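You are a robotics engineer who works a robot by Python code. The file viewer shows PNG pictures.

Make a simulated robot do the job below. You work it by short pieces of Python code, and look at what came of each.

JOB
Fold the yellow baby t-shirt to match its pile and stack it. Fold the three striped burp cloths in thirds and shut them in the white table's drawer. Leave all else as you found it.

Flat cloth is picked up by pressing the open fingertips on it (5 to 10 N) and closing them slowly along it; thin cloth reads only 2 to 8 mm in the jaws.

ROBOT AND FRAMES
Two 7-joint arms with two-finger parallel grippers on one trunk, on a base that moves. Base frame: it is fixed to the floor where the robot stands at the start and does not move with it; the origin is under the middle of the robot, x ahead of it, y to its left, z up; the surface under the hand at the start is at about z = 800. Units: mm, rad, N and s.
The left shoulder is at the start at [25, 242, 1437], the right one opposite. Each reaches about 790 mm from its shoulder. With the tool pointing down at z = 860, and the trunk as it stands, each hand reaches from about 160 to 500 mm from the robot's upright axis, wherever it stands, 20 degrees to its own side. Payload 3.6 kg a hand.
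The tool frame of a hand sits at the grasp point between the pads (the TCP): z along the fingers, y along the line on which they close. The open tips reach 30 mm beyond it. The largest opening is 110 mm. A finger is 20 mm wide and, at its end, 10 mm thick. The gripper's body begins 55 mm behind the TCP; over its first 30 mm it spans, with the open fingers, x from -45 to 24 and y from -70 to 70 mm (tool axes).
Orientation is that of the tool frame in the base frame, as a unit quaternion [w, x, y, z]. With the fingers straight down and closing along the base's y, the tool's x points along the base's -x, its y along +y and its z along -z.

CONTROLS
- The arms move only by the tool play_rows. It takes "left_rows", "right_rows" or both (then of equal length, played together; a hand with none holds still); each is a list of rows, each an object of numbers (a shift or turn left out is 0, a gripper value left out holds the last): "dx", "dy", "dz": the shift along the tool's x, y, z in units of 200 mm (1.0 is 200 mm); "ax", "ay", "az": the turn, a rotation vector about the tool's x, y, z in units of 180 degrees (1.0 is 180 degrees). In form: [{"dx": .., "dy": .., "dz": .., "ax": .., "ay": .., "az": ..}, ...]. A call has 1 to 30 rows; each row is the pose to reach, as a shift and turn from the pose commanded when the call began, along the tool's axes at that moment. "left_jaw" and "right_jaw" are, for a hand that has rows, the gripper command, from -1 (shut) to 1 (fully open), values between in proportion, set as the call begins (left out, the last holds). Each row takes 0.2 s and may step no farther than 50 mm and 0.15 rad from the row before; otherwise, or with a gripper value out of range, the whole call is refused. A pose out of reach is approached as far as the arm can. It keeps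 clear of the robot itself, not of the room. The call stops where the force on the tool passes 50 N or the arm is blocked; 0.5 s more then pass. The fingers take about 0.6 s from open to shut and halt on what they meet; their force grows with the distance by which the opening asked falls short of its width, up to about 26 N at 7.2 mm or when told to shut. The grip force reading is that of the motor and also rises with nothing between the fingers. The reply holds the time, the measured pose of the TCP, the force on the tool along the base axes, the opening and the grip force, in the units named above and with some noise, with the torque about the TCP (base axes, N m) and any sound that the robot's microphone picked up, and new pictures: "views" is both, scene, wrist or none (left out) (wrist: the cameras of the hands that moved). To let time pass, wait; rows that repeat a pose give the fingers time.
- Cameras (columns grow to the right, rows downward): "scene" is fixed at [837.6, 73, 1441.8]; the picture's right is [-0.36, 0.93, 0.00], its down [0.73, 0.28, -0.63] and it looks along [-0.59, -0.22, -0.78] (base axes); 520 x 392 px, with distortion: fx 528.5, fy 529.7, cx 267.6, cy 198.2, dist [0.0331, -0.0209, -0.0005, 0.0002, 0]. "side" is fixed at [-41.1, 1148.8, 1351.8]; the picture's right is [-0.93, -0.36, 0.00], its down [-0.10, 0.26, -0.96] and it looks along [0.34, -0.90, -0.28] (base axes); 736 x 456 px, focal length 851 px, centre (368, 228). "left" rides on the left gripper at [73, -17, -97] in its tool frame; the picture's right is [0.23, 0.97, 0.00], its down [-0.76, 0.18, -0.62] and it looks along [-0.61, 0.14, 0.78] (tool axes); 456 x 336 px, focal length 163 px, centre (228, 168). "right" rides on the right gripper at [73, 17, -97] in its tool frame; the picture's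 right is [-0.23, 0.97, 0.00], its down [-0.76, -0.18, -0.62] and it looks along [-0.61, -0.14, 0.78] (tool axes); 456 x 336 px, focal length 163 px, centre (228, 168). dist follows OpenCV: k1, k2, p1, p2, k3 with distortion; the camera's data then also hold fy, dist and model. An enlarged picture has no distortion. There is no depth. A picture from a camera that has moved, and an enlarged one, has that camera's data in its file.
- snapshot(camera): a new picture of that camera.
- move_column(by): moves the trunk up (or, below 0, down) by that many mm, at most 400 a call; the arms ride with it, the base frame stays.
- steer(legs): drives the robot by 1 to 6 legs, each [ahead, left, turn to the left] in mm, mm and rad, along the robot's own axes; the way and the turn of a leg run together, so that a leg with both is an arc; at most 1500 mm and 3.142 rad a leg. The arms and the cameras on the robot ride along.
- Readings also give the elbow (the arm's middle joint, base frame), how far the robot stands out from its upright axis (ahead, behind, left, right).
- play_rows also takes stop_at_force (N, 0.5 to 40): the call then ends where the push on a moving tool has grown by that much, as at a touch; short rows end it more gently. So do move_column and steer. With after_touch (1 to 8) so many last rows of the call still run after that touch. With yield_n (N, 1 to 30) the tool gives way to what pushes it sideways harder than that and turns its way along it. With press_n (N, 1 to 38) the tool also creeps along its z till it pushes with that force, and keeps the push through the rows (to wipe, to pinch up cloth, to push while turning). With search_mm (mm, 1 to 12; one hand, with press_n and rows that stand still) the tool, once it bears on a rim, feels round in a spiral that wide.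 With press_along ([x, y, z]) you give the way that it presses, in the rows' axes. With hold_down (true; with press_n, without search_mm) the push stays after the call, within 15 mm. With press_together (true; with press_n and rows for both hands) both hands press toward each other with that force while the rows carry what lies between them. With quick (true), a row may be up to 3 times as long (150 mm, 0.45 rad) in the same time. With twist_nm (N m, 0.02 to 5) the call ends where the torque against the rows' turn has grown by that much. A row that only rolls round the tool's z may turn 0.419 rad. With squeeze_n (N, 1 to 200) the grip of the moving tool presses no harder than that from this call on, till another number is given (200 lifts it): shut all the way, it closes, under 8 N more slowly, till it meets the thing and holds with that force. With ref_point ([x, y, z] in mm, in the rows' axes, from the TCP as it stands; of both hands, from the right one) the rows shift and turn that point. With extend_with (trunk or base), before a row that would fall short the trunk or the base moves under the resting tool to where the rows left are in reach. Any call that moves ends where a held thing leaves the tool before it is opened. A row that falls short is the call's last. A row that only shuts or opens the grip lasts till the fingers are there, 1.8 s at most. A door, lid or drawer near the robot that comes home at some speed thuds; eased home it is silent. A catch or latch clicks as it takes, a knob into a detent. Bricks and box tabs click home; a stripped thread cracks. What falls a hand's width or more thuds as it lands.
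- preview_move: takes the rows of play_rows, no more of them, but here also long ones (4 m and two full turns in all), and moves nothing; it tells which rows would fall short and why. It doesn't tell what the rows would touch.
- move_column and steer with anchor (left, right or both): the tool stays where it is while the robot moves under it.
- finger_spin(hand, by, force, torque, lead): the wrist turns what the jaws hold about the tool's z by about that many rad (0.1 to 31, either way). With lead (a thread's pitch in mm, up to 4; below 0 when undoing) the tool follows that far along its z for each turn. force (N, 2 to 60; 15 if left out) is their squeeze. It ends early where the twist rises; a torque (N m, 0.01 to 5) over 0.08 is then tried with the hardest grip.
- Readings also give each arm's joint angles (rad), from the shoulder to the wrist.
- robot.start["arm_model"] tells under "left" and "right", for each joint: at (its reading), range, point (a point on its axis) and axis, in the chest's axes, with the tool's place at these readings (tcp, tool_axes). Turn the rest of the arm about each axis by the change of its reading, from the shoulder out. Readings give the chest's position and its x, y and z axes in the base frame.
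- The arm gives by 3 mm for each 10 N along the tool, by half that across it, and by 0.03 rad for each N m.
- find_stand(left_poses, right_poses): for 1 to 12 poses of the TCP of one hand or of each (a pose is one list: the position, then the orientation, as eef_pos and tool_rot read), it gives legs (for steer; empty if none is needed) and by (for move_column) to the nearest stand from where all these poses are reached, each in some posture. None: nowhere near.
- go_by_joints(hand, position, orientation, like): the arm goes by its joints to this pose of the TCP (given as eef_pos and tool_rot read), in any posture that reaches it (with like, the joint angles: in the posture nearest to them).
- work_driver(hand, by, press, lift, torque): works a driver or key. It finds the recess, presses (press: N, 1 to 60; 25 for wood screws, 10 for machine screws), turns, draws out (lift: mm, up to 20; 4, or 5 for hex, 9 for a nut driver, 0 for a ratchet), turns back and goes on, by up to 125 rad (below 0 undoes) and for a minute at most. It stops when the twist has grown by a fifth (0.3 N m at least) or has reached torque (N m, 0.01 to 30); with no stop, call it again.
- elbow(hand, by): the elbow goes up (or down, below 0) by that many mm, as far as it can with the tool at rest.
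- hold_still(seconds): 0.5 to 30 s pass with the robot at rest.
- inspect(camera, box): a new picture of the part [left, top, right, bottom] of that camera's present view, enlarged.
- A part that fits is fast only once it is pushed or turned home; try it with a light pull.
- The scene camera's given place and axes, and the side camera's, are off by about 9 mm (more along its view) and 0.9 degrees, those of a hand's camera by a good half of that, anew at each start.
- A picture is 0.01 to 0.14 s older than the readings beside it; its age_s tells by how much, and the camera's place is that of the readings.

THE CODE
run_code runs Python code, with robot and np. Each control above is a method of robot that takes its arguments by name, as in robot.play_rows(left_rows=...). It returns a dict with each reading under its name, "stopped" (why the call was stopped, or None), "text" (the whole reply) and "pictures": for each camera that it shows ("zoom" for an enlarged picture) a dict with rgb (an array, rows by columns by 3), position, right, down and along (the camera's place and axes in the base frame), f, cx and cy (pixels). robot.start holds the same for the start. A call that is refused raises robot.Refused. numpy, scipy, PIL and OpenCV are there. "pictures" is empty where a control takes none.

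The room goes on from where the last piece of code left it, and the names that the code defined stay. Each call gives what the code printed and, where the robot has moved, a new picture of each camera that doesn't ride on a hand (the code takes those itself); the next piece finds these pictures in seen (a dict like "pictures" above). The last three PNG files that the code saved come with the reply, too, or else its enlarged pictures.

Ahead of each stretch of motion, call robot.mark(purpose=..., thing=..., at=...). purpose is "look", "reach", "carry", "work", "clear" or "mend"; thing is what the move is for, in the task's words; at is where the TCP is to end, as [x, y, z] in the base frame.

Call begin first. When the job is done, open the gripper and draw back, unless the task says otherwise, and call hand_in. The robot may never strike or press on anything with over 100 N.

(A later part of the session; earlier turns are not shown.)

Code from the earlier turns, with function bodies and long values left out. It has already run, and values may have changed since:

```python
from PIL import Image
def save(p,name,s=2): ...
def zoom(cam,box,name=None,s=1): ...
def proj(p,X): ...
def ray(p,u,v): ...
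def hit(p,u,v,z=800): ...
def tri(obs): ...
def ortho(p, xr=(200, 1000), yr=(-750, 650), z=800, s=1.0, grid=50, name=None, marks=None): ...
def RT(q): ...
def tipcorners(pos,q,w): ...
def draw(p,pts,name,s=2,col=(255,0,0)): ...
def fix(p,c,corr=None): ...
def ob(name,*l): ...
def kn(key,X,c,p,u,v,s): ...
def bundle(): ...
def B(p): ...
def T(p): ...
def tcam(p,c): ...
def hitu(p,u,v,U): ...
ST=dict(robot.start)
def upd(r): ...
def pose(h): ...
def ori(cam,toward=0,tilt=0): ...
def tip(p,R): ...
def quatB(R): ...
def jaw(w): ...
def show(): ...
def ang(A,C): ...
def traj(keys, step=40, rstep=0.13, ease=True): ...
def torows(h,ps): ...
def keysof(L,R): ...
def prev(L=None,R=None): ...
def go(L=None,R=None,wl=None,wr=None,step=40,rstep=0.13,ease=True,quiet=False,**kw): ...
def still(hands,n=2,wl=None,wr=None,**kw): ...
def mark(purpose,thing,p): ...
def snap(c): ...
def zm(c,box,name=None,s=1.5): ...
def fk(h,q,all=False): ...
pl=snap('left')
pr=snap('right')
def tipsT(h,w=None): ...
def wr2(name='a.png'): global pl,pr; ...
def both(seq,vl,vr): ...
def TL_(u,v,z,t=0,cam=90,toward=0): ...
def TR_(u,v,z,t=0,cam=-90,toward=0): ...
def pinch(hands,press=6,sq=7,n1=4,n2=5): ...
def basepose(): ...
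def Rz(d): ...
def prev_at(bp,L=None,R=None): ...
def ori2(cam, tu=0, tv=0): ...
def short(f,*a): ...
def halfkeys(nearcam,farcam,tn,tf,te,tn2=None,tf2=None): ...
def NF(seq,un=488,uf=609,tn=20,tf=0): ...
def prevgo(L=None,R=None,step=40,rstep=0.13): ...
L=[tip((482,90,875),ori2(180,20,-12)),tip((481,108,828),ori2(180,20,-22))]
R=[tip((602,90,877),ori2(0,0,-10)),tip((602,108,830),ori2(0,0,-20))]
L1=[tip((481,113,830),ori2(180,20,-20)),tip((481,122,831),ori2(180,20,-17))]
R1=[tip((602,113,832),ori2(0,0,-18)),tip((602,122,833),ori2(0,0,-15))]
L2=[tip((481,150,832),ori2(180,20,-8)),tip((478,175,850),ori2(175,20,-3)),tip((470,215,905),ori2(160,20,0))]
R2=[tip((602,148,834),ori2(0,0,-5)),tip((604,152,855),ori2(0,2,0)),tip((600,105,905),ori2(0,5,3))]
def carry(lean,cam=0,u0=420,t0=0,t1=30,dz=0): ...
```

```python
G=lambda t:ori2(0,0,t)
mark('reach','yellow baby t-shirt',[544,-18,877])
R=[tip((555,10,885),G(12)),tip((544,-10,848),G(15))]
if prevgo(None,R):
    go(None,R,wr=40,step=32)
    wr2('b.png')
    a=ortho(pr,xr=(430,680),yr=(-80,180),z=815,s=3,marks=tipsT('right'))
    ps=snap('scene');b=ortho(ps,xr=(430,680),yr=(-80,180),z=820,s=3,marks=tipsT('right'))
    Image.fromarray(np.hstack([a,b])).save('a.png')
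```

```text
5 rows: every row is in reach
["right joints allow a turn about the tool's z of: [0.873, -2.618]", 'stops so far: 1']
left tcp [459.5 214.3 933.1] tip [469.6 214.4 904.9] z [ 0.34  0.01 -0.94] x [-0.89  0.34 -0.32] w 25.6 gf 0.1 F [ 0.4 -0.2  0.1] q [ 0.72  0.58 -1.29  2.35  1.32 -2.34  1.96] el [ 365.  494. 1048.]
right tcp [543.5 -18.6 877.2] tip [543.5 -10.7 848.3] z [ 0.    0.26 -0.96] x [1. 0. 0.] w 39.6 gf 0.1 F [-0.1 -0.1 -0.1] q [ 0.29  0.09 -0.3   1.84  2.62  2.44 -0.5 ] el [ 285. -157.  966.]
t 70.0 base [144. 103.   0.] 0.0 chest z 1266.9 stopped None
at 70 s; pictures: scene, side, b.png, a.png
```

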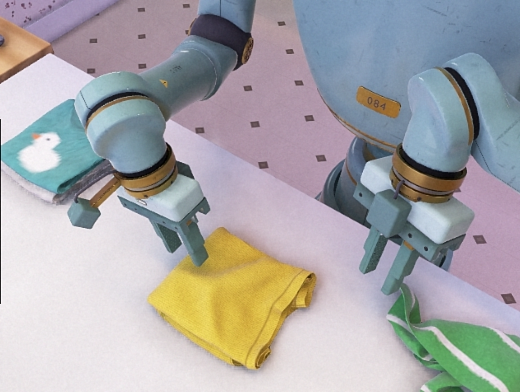

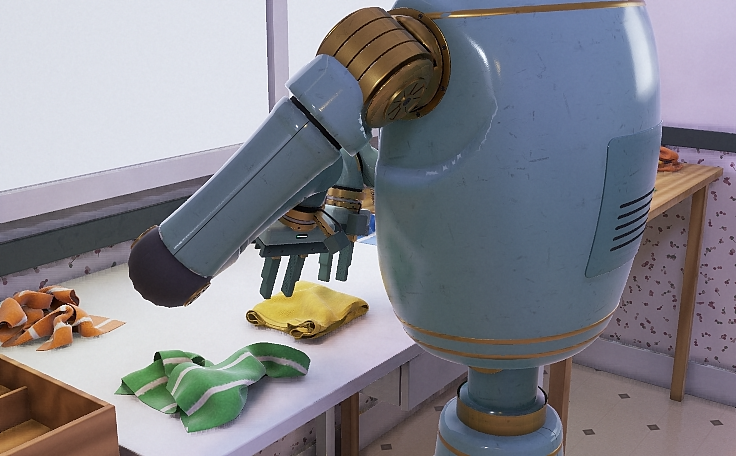

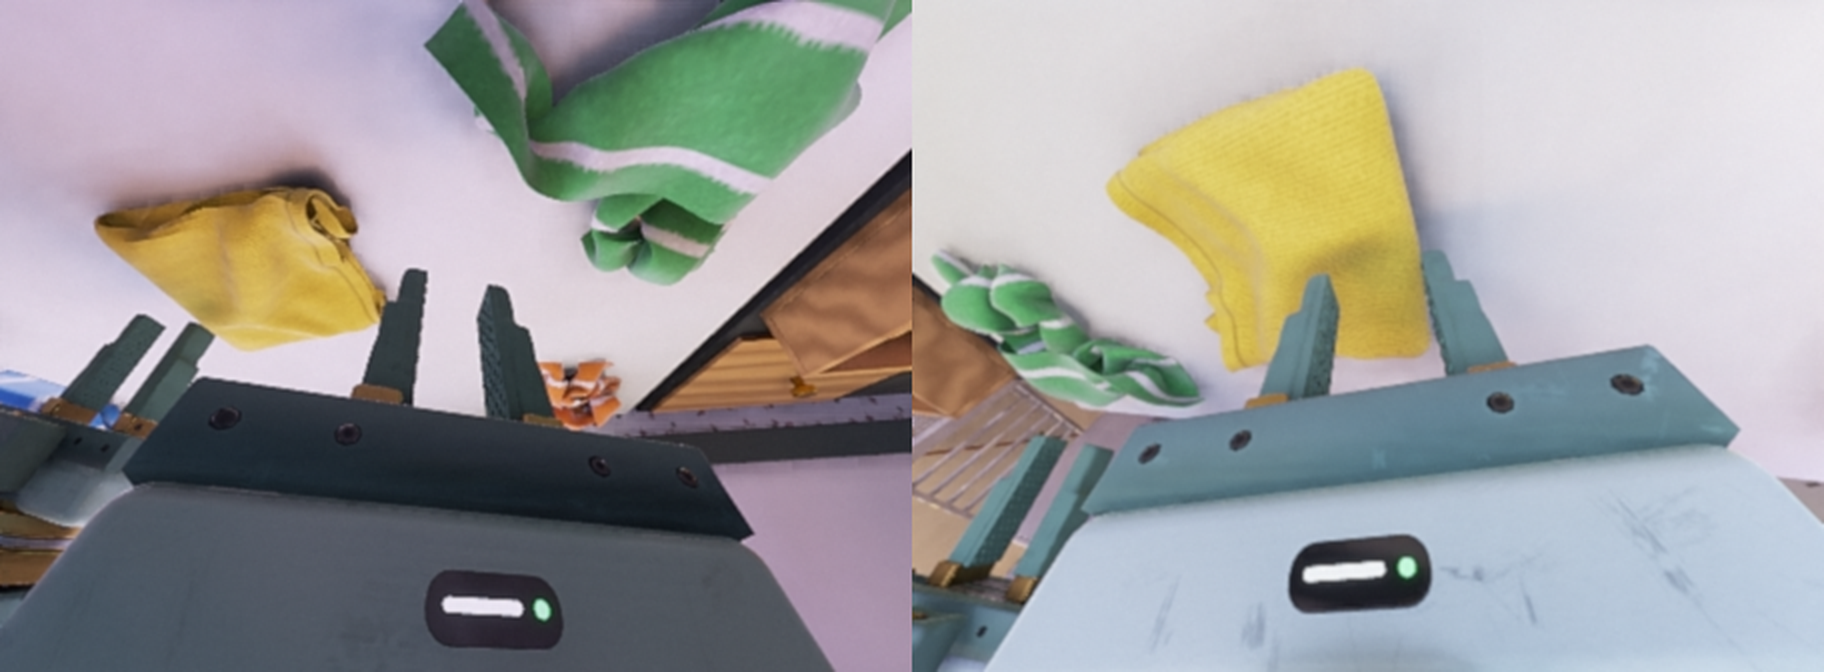

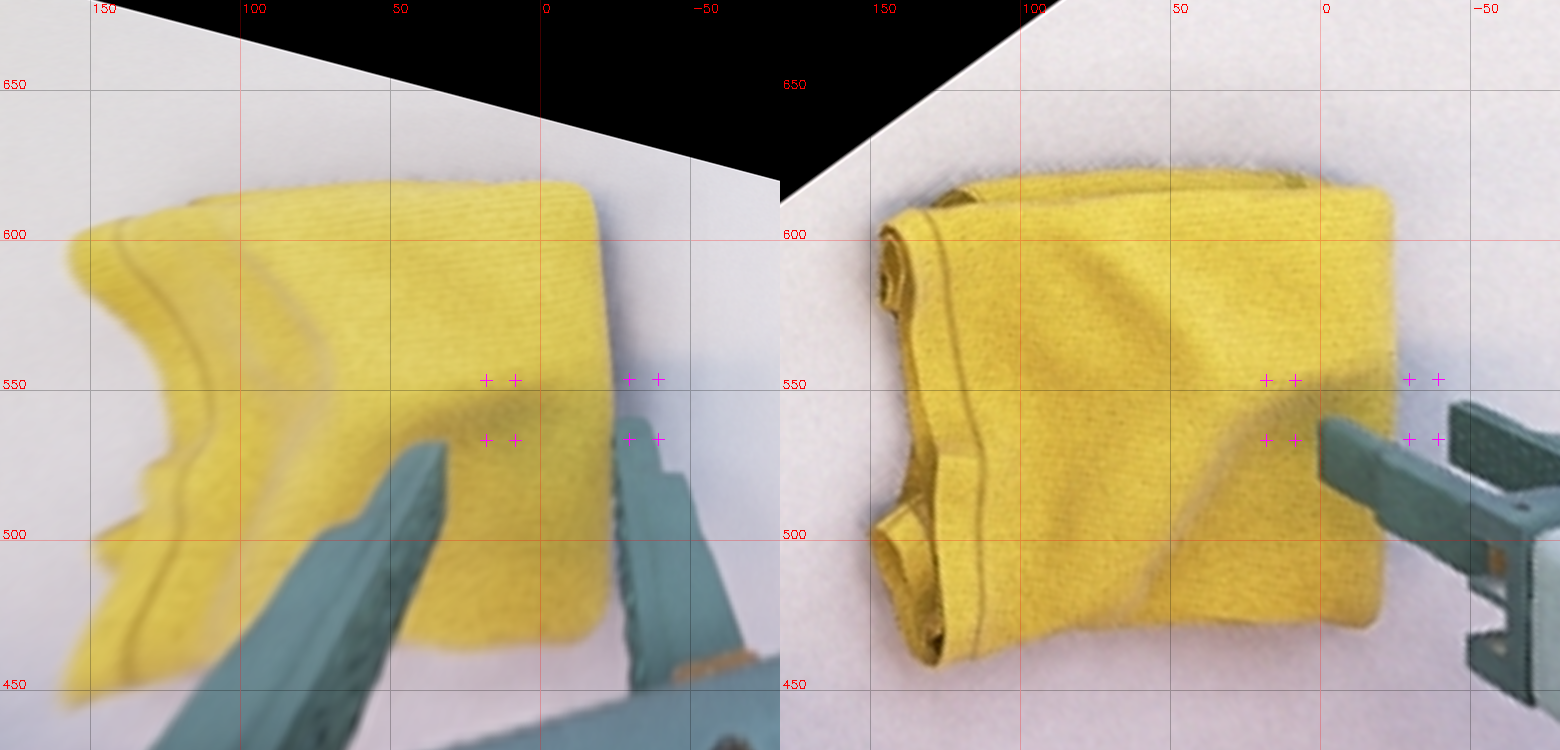

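```python
mark('work','yellow baby t-shirt',[544,-19,840])
go(None,[tip((544,-11.5,814),G(15))],step=15,quiet=True)
pinch(['right'],press=7)
wr2('b.png');zm('side',[230,240,390,350],'c.png');zm('scene',[130,200,330,380],'a.png',2);
```

```text
["right joints allow a turn about the tool's z of: [0.349, -2.618]", 'stops so far: 1']
["right joints allow a turn about the tool's z of: [0.349, -2.618]", 'stops so far: 1']
["right joints allow a turn about the tool's z of: [0.349, -2.618]", 'stops so far: 1']
left tcp [458.9 214.5 933.2] tip [469.1 214.7 905. ] z [ 0.34  0.01 -0.94] x [-0.89  0.34 -0.32] w 25.6 gf 0.1 F [ 0.4  0.1 -0.1] q [ 0.72  0.58 -1.29  2.35  1.32 -2.34  1.96] el [ 364.  494. 1047.]
right tcp [544.3 -15.1 836.1] tip [544.4  -7.3 807.2] z [ 0.    0.26 -0.96] x [1. 0. 0.] w 13.0 gf 4.2 F [0.1 1.2 8.6] q [ 0.22 -0.03 -0.2   1.74  2.58  2.28 -0.56] el [ 266. -122.  960.]
t 75.8 base [144. 103.   0.] 0.0 chest z 1266.5 stopped None
at 76 s; pictures: scene, side, b.png, c.png, a.png
```

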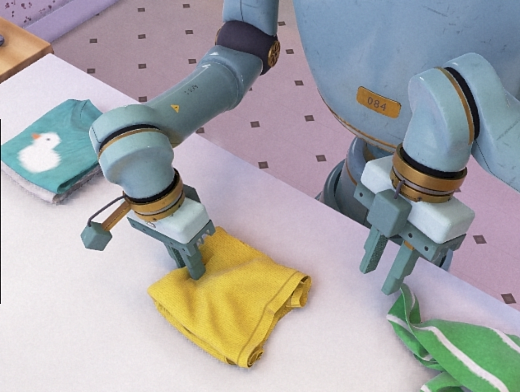

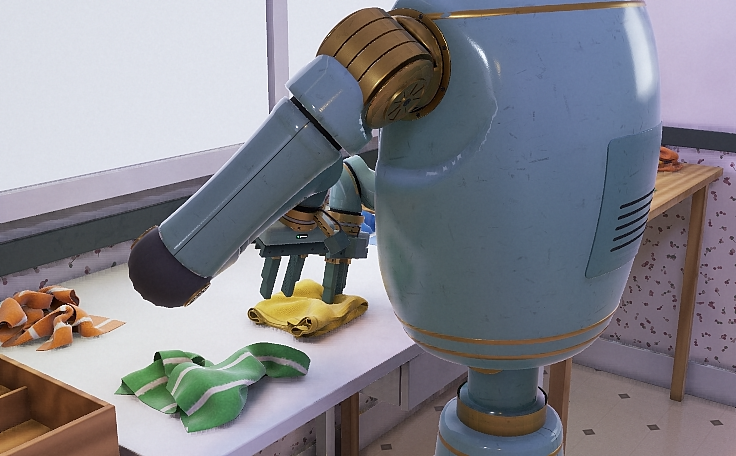

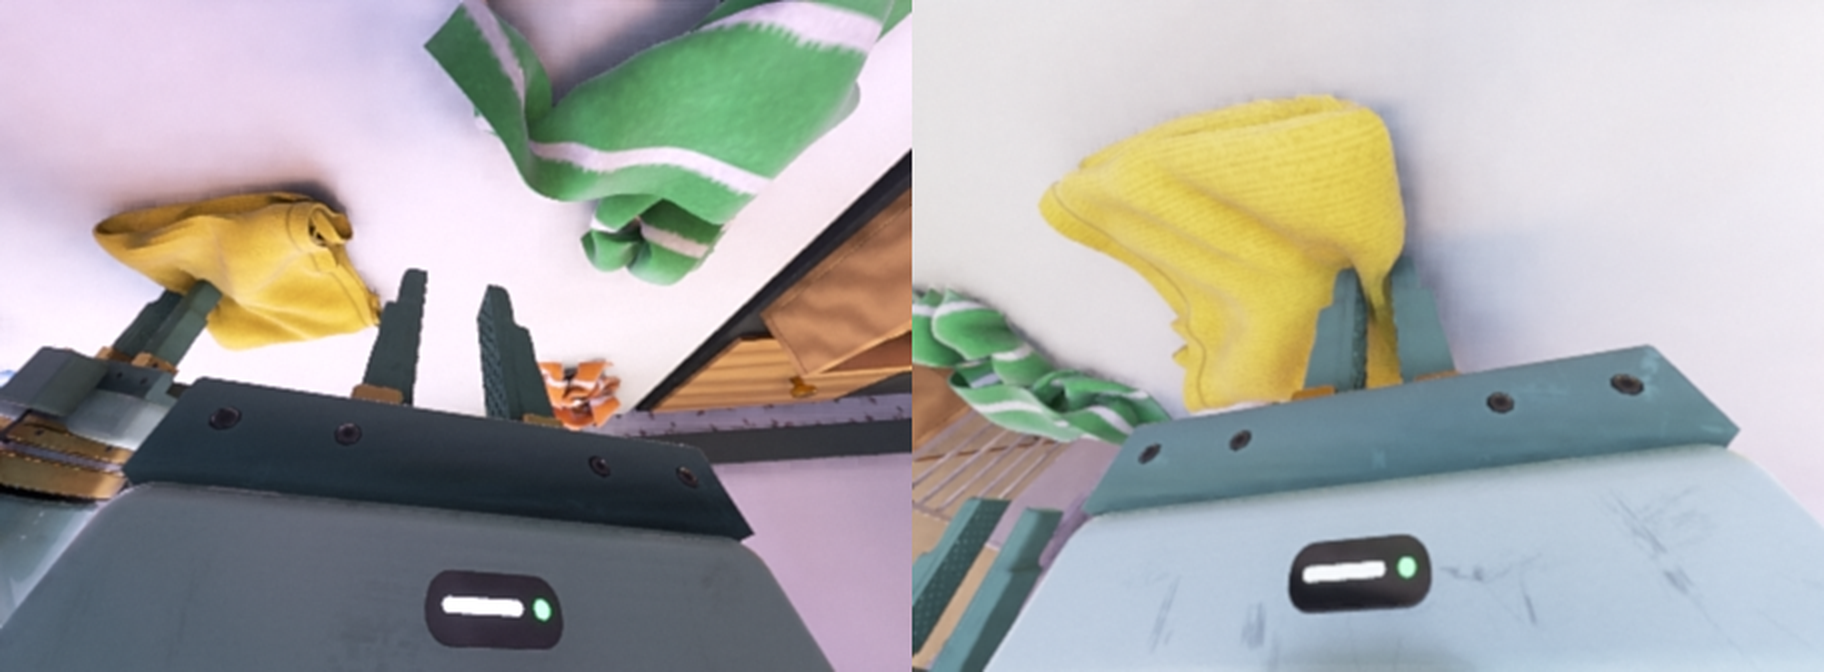

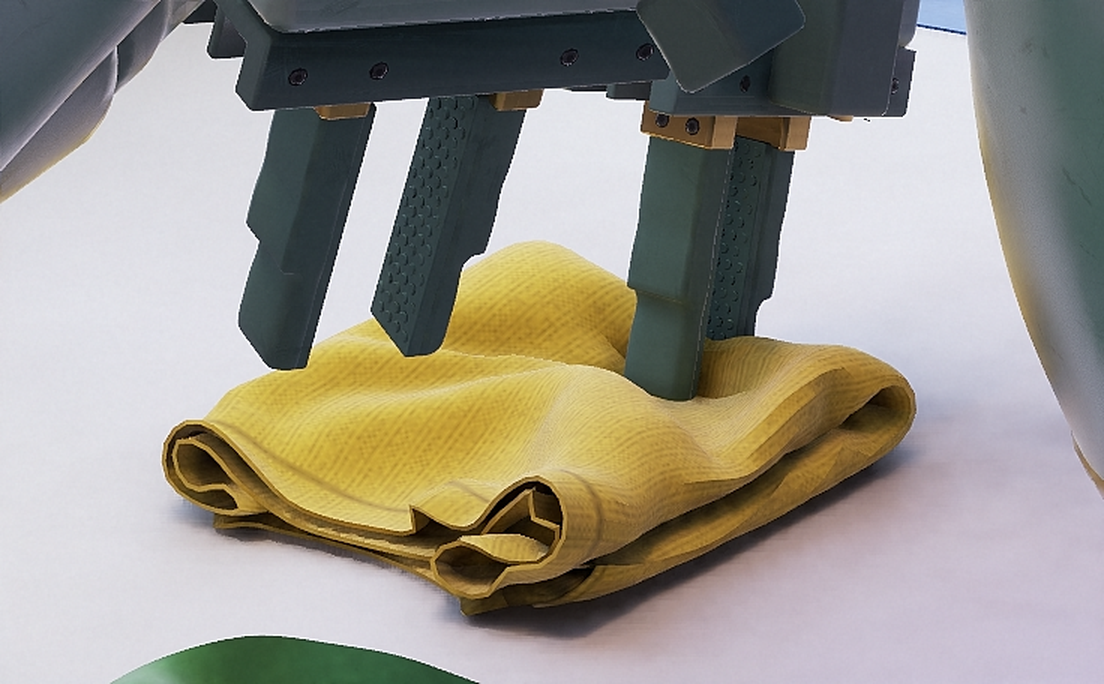

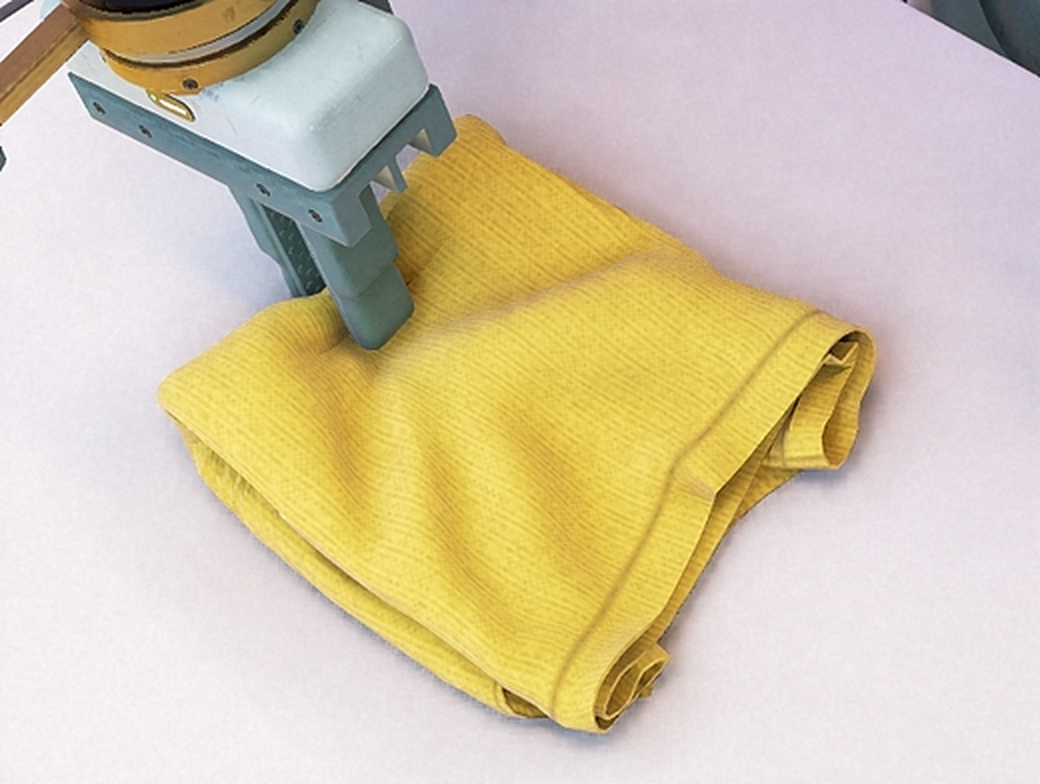

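```python
mark('carry','yellow baby t-shirt',[570,-313,886])
go(None,[tip((544,-7,825),G(15)),tip((544,8,905),G(10))],wr=0,step=20,squeeze_n=200)
if ST['right_width']>1.5:
    r=upd(robot.move_column(by=90));show()
wr2('b.png');zm('side',[200,170,420,350],'c.png');
```

```text
["right joints allow a turn about the tool's z of: [3.491, -2.793]", 'stops so far: 1']
left tcp [459.2 214.6 933.2] tip [469.4 214.7 905. ] z [ 0.34  0.01 -0.94] x [-0.89  0.34 -0.32] w 25.6 gf 0.1 F [ 0.4  0.2 -0.2] q [ 0.72  0.58 -1.29  2.35  1.32 -2.34  1.96] el [ 364.  494. 1047.]
right tcp [544.5   2.8 931.2] tip [544.5   7.8 901.6] z [-0.    0.17 -0.99] x [ 1. -0. -0.] w 6.1 gf 7.0 F [-0.2  0.1 -0.4] q [ 0.46  0.16 -0.5   1.91  2.44  2.79 -0.51] el [ 332. -173.  986.]
t 77.5 base [144. 103.   0.] 0.0 chest z 1266.4 stopped None
left tcp [ 459.6  214.4 1022.5] tip [469.7 214.5 994.2] z [ 0.34  0.01 -0.94] x [-0.89  0.34 -0.31] w 25.6 gf 0.0 F [ 0.2 -0.  -0.1] q [ 0.78  0.6  -1.36  2.3   1.31 -2.22  1.92] el [ 368.  498. 1158.]
right tcp [ 544.8    2.8 1020.7] tip [544.8   7.9 991.1] z [-0.    0.17 -0.99] x [ 1. -0. -0.] w 6.1 gf 7.1 F [-0.  -0.2 -0.3] q [ 0.42  0.08 -0.42  1.84  2.28  2.85 -0.69] el [ 317. -149. 1076.]
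t 79.3 base [144. 103.   0.] 0.0 chest z 1356.4 stopped None
at 80 s; pictures: scene, side, b.png, c.png
```

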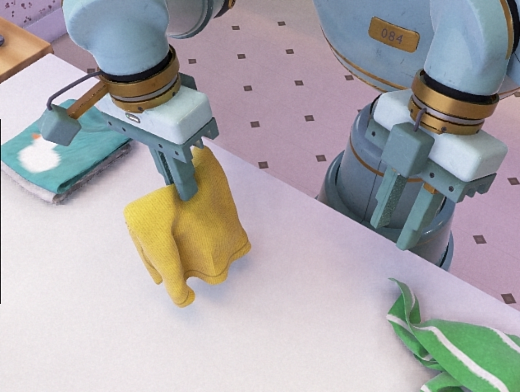

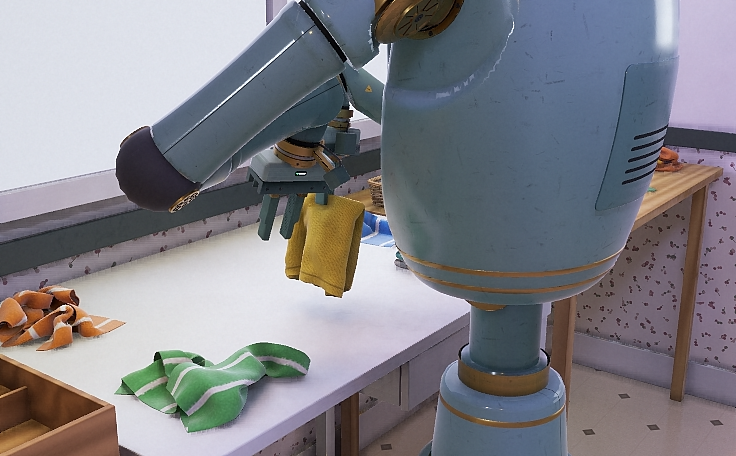

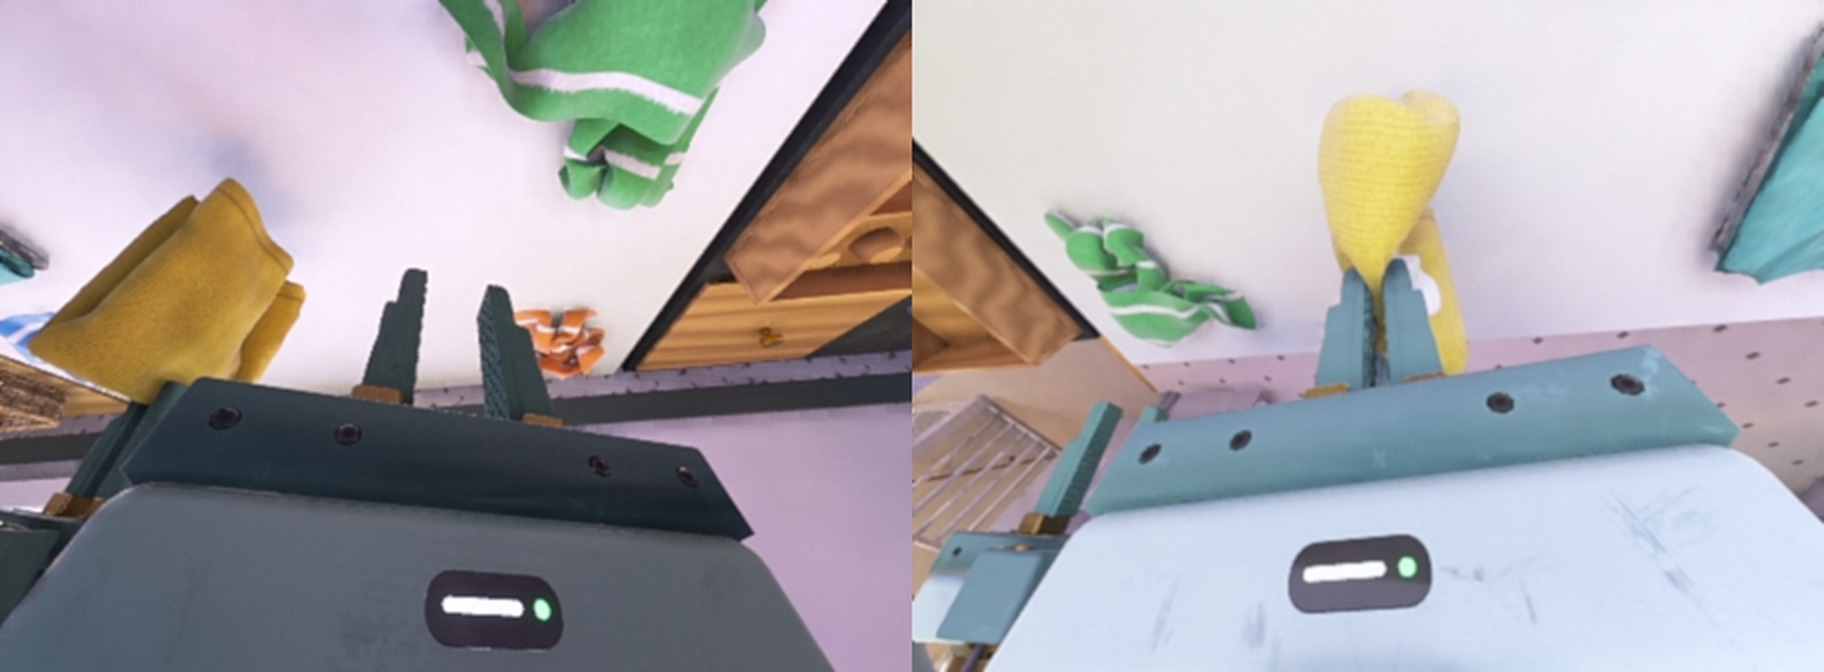

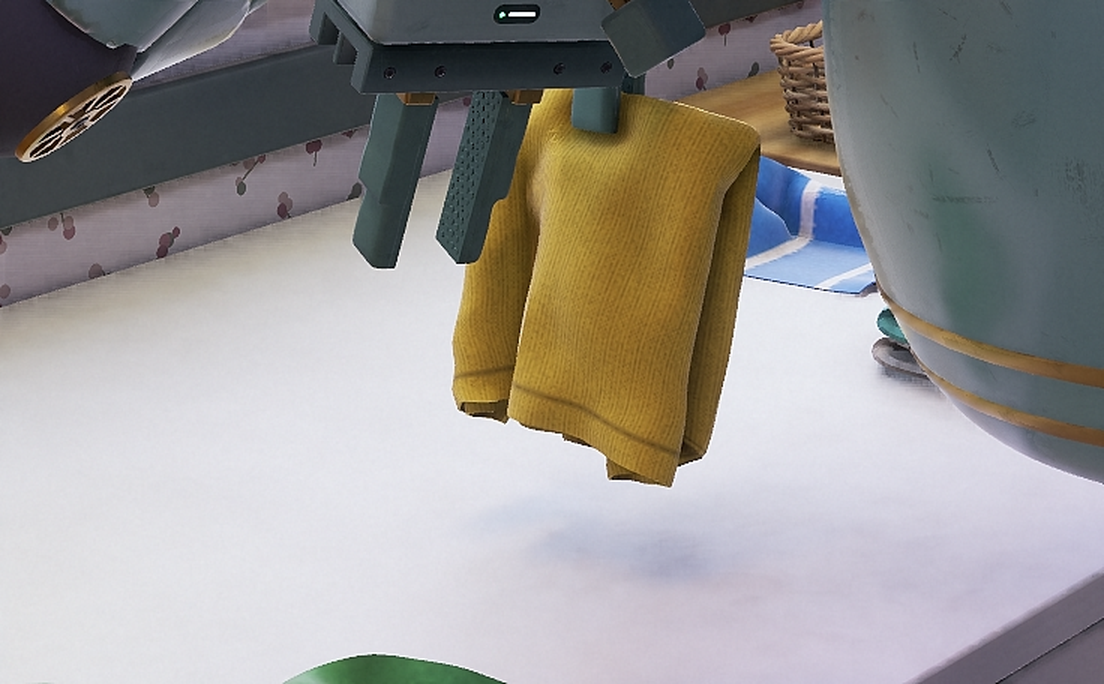

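```python
zz=zm('side',[200,170,420,350]);ps=snap('scene')
print(tri([(zz,670/1.5,485/1.5),(ps,250,250),(pl,230/2,178/2)]))
print(tri([(zz,462/1.5,410/1.5),(ps,180,305),(pl,303/2,288/2)]))
H=lambda t,a=-90,lean=0:Rz(a)@ori2(0,lean,t)
def lay(u0,t0,t1,lean=0):
    ks=[tip((500,-120,1000),H(12,-40,lean*.5)),tip((u0+12,-260,1002),H(-t0,-80,lean)),tip((u0,-313,1000),H(-t0,-90,lean)),tip((445,-313,990),H(-t0-6,-90,lean)),tip((505,-313,958),H(-(t0+t1)/2,-90,lean*.7)),tip((545,-313,908),H(-t1+3,-90,lean*.3)),tip((561,-313,860),H(-t1))]
    p,R=ks[-1];ks.append((p-40*R[:,2],R));return ks
for a in[(400,0,35),(400,-10,35),(400,-10,30),(400,0,30,10),(400,-15,30)]:
    print(a,end=' ');prevgo(None,lay(*a))
```

```text
(array([486.7 ,  43.81, 842.89]), [4.75777736846329, 4.956929358910521, 1.0437225501925047])
(array([608.75,  36.58, 853.11]), [1.0879758243043327, 4.475461447776409, 3.6647464447155067])
(400, 0, 35) 21 rows: right hand would fall short: row 19, 20, 21 (row 19: the arm is stretched; short by 9.0 mm and 0.017 rad; the last pose is in reach with the trunk moved by -150.0 mm
(400, -10, 35) 22 rows: right hand would fall short: row 20, 21, 22 (row 20: the arm is stretched; short by 10.0 mm and 0.017 rad; the last pose is in reach with the trunk moved by -150.0 mm
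(400, -10, 30) 21 rows: right hand would fall short: row 20, 21 (row 20: the arm is stretched; short by 5.0 mm and 0.0 rad; the last pose is in reach with the trunk moved by -100.0 mm
(400, 0, 30, 10) 21 rows: right hand would fall short: row 20, 21 (row 20: the arm is stretched; short by 5.0 mm and 0.0 rad; the last pose is in reach with the trunk moved by -100.0 mm
(400, -15, 30) 22 rows: right hand would fall short: row 21, 22 (row 21: the arm is stretched; short by 6.0 mm and 0.0 rad; the last pose is in reach with the trunk moved by -100.0 mm
at 82 s; pictures: scene, side, 226_zoom.png
```

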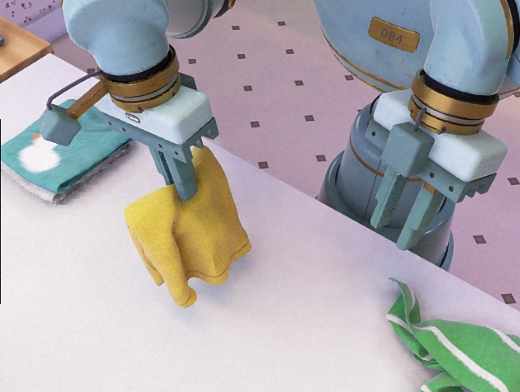

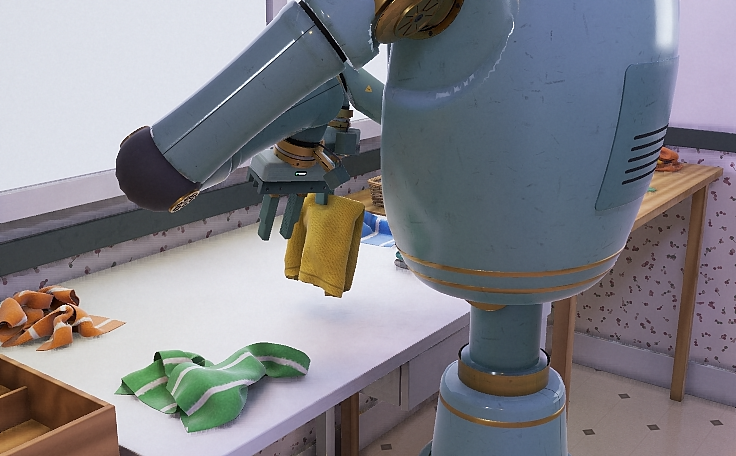

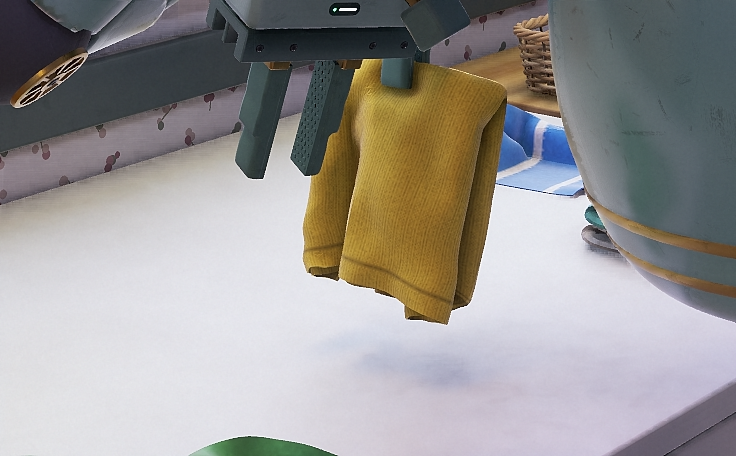

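```python
ks=[tip((500,-120,1000),H(10,-42)),tip((415,-255,1002),H(2,-82)),tip((399,-313,998),H(-2,-90))]
if prevgo(None,ks,step=30):
    go(None,ks,step=30,rstep=0.11)
    wr2('b.png');zm('scene',[0,20,200,220],'a.png',2);
```

```text
15 rows: every row is in reach
["right joints allow a turn about the tool's z of: [2.443, -3.665]", 'stops so far: 1']
left tcp [ 459.3  214.  1023.5] tip [469.4 214.1 995.3] z [ 0.34  0.01 -0.94] x [-0.89  0.34 -0.32] w 25.6 gf 0.0 F [ 0.2 -0.   0.3] q [ 0.78  0.6  -1.36  2.31  1.31 -2.22  1.92] el [ 368.  498. 1158.]
right tcp [ 400.1 -313.3 1030. ] tip [ 399.1 -313.3 1000. ] z [-0.04 -0.   -1.  ] x [ 0. -1.  0.] w 4.7 gf 25.6 F [-0.   0.1 -0.5] q [-0.23  0.63  0.38  2.22  2.61  2.88  0.39] el [ 139. -329. 1112.]
t 85.6 base [144. 103.   0.] 0.0 chest z 1356.4 stopped None
at 86 s; pictures: scene, side, b.png, a.png
```

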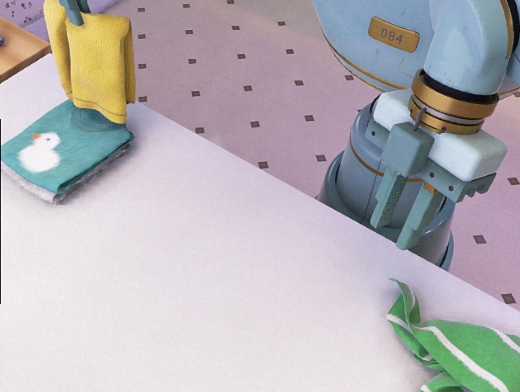

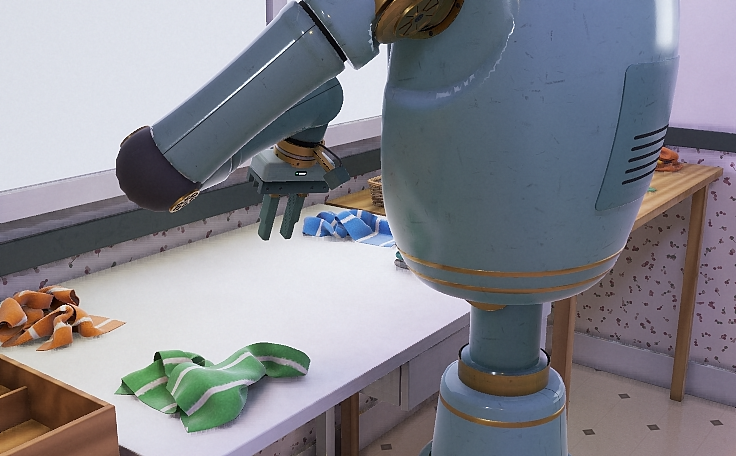

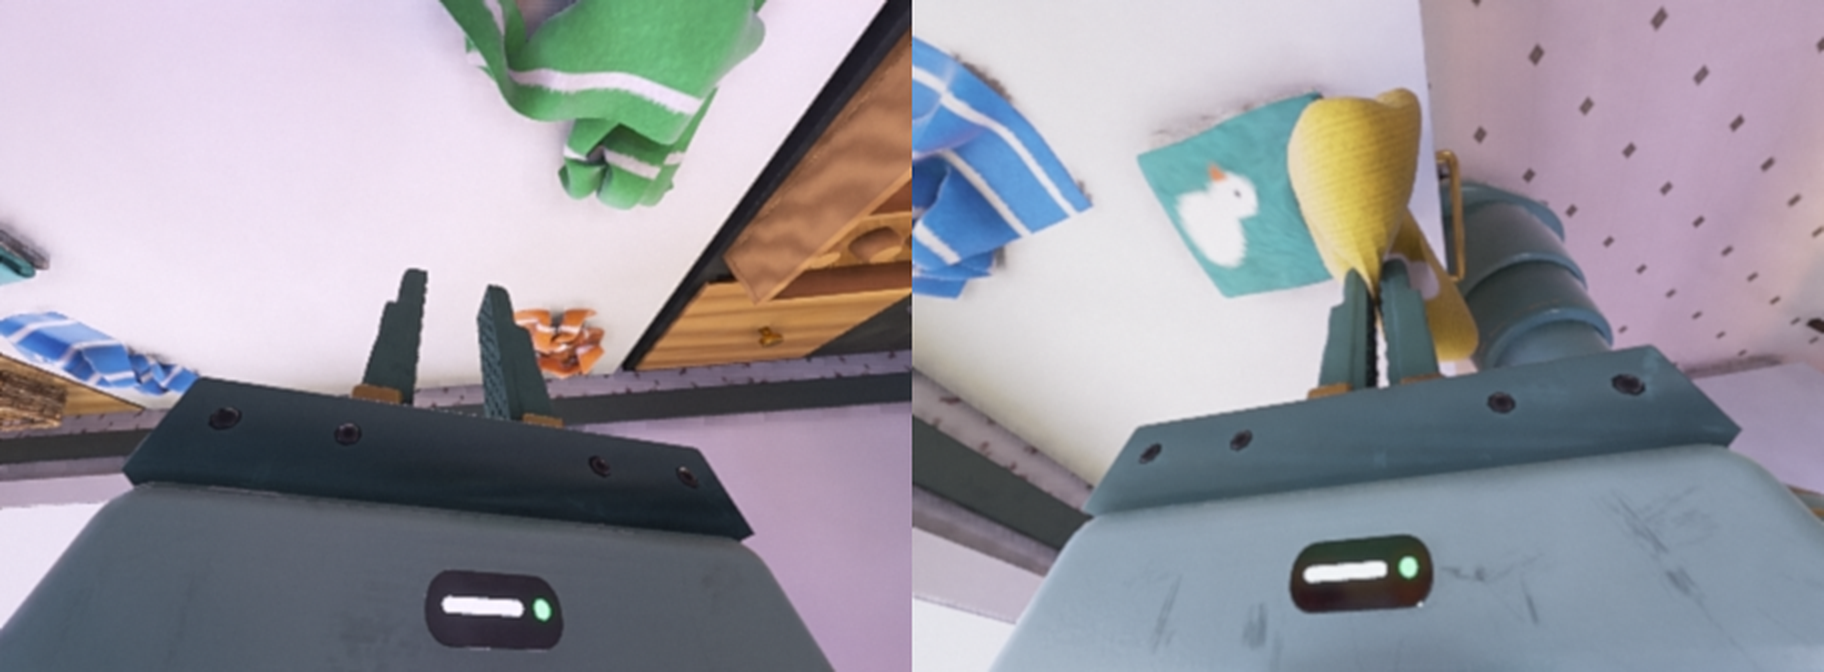

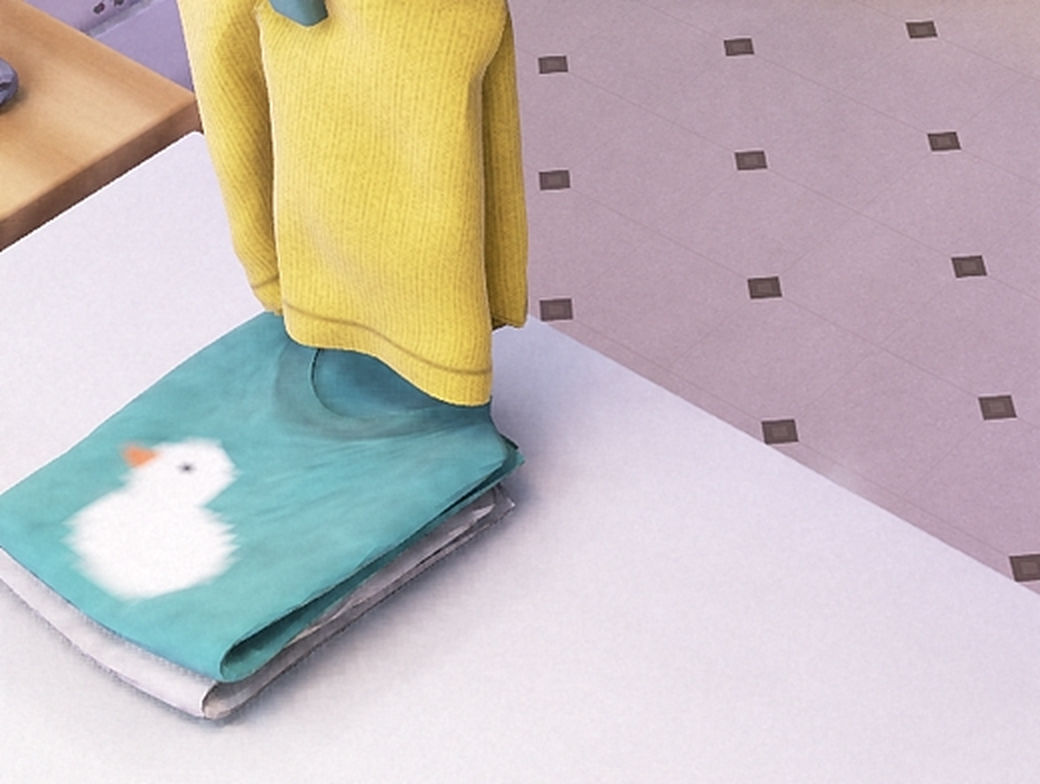

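```python
blue_r=pr
ks=[tip((404,-313,982),H(-3)),tip((445,-313,970),H(-10)),tip((492,-313,950),H(-18)),tip((530,-313,922),H(-25)),tip((554,-313,897),H(-30))]
if prevgo(None,ks,step=20):
    go(None,ks,step=20)
    r=upd(robot.move_column(by=-35));show()
    wr2('b.png');zm('scene',[0,20,200,220],'a.png',2);
```

```text
12 rows: every row is in reach
["right joints allow a turn about the tool's z of: [2.793, -3.491]", 'stops so far: 1']
left tcp [ 459.5  213.9 1023.5] tip [469.6 214.1 995.3] z [ 0.34  0.01 -0.94] x [-0.89  0.34 -0.32] w 25.6 gf 0.1 F [ 0.2 -0.3  0.1] q [ 0.78  0.6  -1.36  2.31  1.31 -2.22  1.92] el [ 369.  498. 1158.]
right tcp [ 568.8 -313.   922.6] tip [ 553.9 -313.   896.6] z [-0.5  -0.   -0.87] x [-0. -1.  0.] w 4.3 gf 26.2 F [-0.2 -0.1 -0.1] q [ 0.75  0.4  -0.2   0.72  2.48  2.53  0.39] el [ 387. -253. 1155.]
t 90.6 base [144. 103.   0.] 0.0 chest z 1356.4 stopped None
left tcp [459.2 214.4 988.3] tip [469.4 214.6 960.1] z [ 0.34  0.01 -0.94] x [-0.89  0.34 -0.32] w 25.6 gf 0.2 F [ 0.2 -0.   0.2] q [ 0.84  0.6  -1.41  2.32  1.32 -2.21  1.96] el [ 379.  500. 1130.]
right tcp [ 568.7 -313.7  888. ] tip [ 553.6 -313.7  862.1] z [-0.5   0.   -0.86] x [-0.01 -1.    0.  ] w 4.3 gf 26.1 F [0.3 0.2 0.5] q [0.77 0.16 0.45 0.77 1.7  2.57 0.07] el [ 404. -200. 1107.]
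t 91.7 base [144. 103.   0.] 0.0 chest z 1320.6 stopped None
at 92 s; pictures: scene, side, b.png, a.png
```

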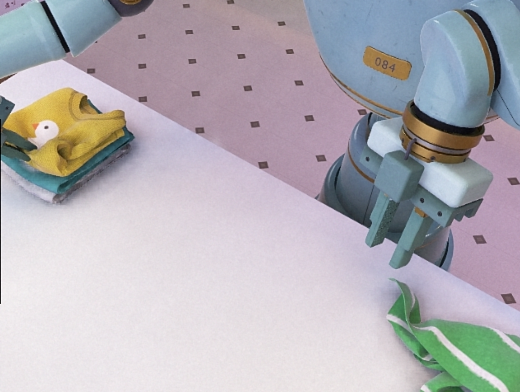

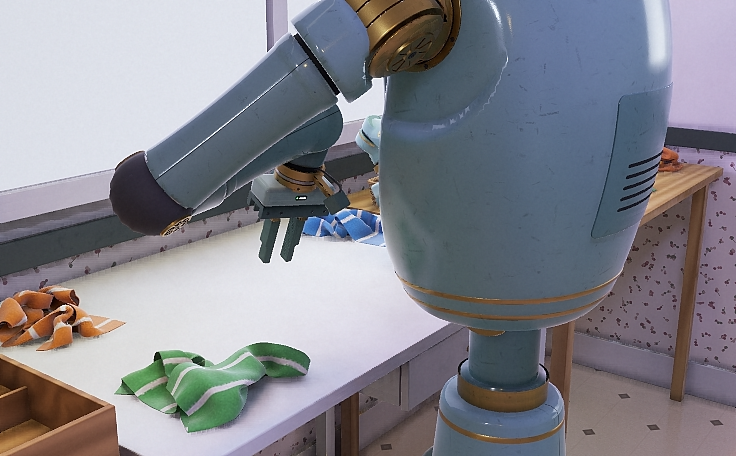

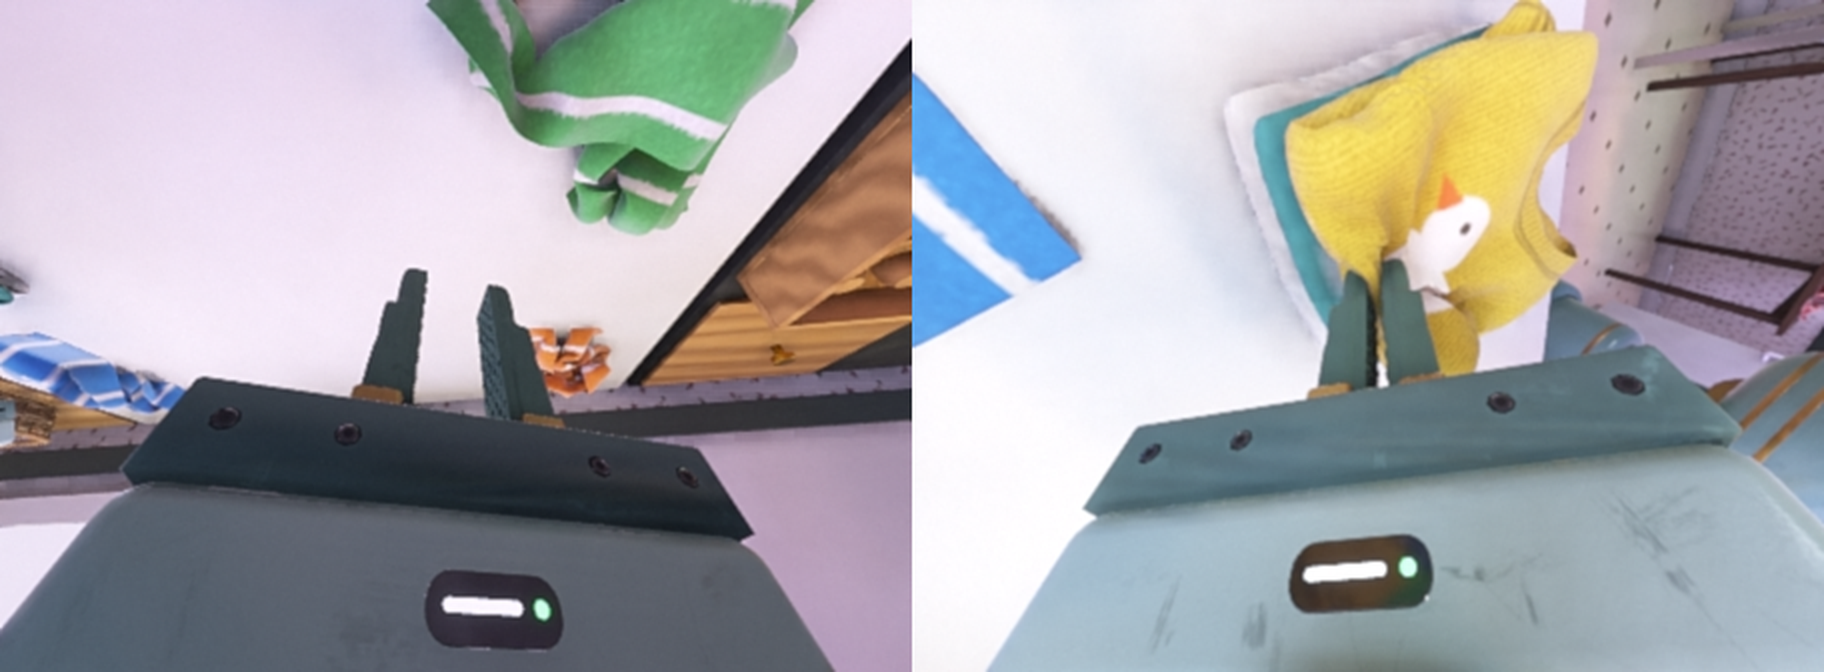

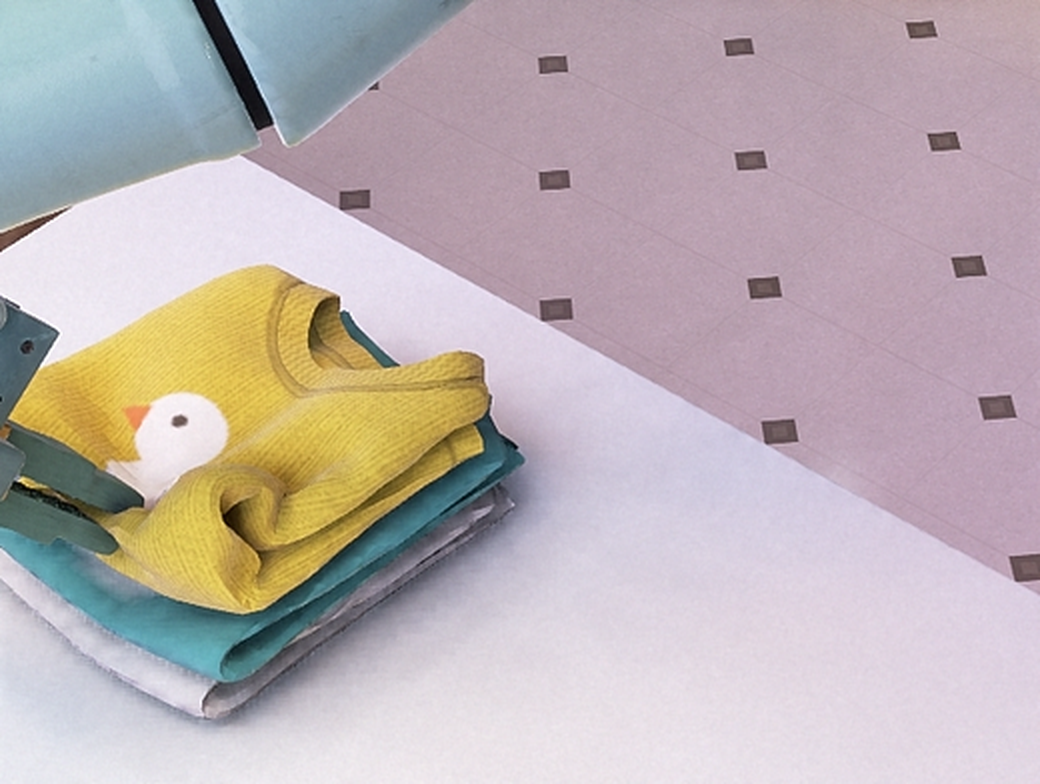

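```python
k1=[tip((559,-313,863),H(-28)),tip((566,-313,865),H(-25))]
k2=[tip((588,-313,867),H(-16)),tip((604,-313,880),H(-8)),tip((590,-300,935),H(5))]
if prevgo(None,k1+k2,step=15):
    mark('clear','yellow baby t-shirt',[588,-300,965])
    go(None,k1,wr=32,step=5,quiet=True)
    go(None,k2,step=[12,15,25])
    wr2('b.png');zm('scene',[0,40,180,220],'a.png',2);
    a=ortho(pr,xr=(370,620),yr=(-430,-200),z=850,s=3)
    ps=snap('scene');b=ortho(ps,xr=(370,620),yr=(-430,-200),z=850,s=3)
    Image.fromarray(np.hstack([a,b])).save('c.png')
```

```text
9 rows: every row is in reach
["right joints allow a turn about the tool's z of: [2.793, -3.491]", 'stops so far: 1']
["right joints allow a turn about the tool's z of: [3.142, -3.665]", 'stops so far: 1']
left tcp [459.5 213.9 988.6] tip [469.6 214.1 960.4] z [ 0.34  0.01 -0.94] x [-0.89  0.34 -0.32] w 25.6 gf 0.0 F [0.6 0.2 0.1] q [ 0.84  0.6  -1.41  2.32  1.32 -2.21  1.96] el [ 380.  499. 1130.]
right tcp [ 587.4 -299.6  965.1] tip [ 590.2 -299.5  935.2] z [ 0.09  0.   -1.  ] x [ 0. -1. -0.] w 31.7 gf 0.1 F [-0.1  0.1 -0.1] q [ 0.52 -0.01  0.55  1.64  1.9   2.56 -0.06] el [ 345. -149. 1052.]
t 95.0 base [144. 103.   0.] 0.0 chest z 1320.9 stopped None
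at 95 s; pictures: scene, side, b.png, a.png, c.png
```

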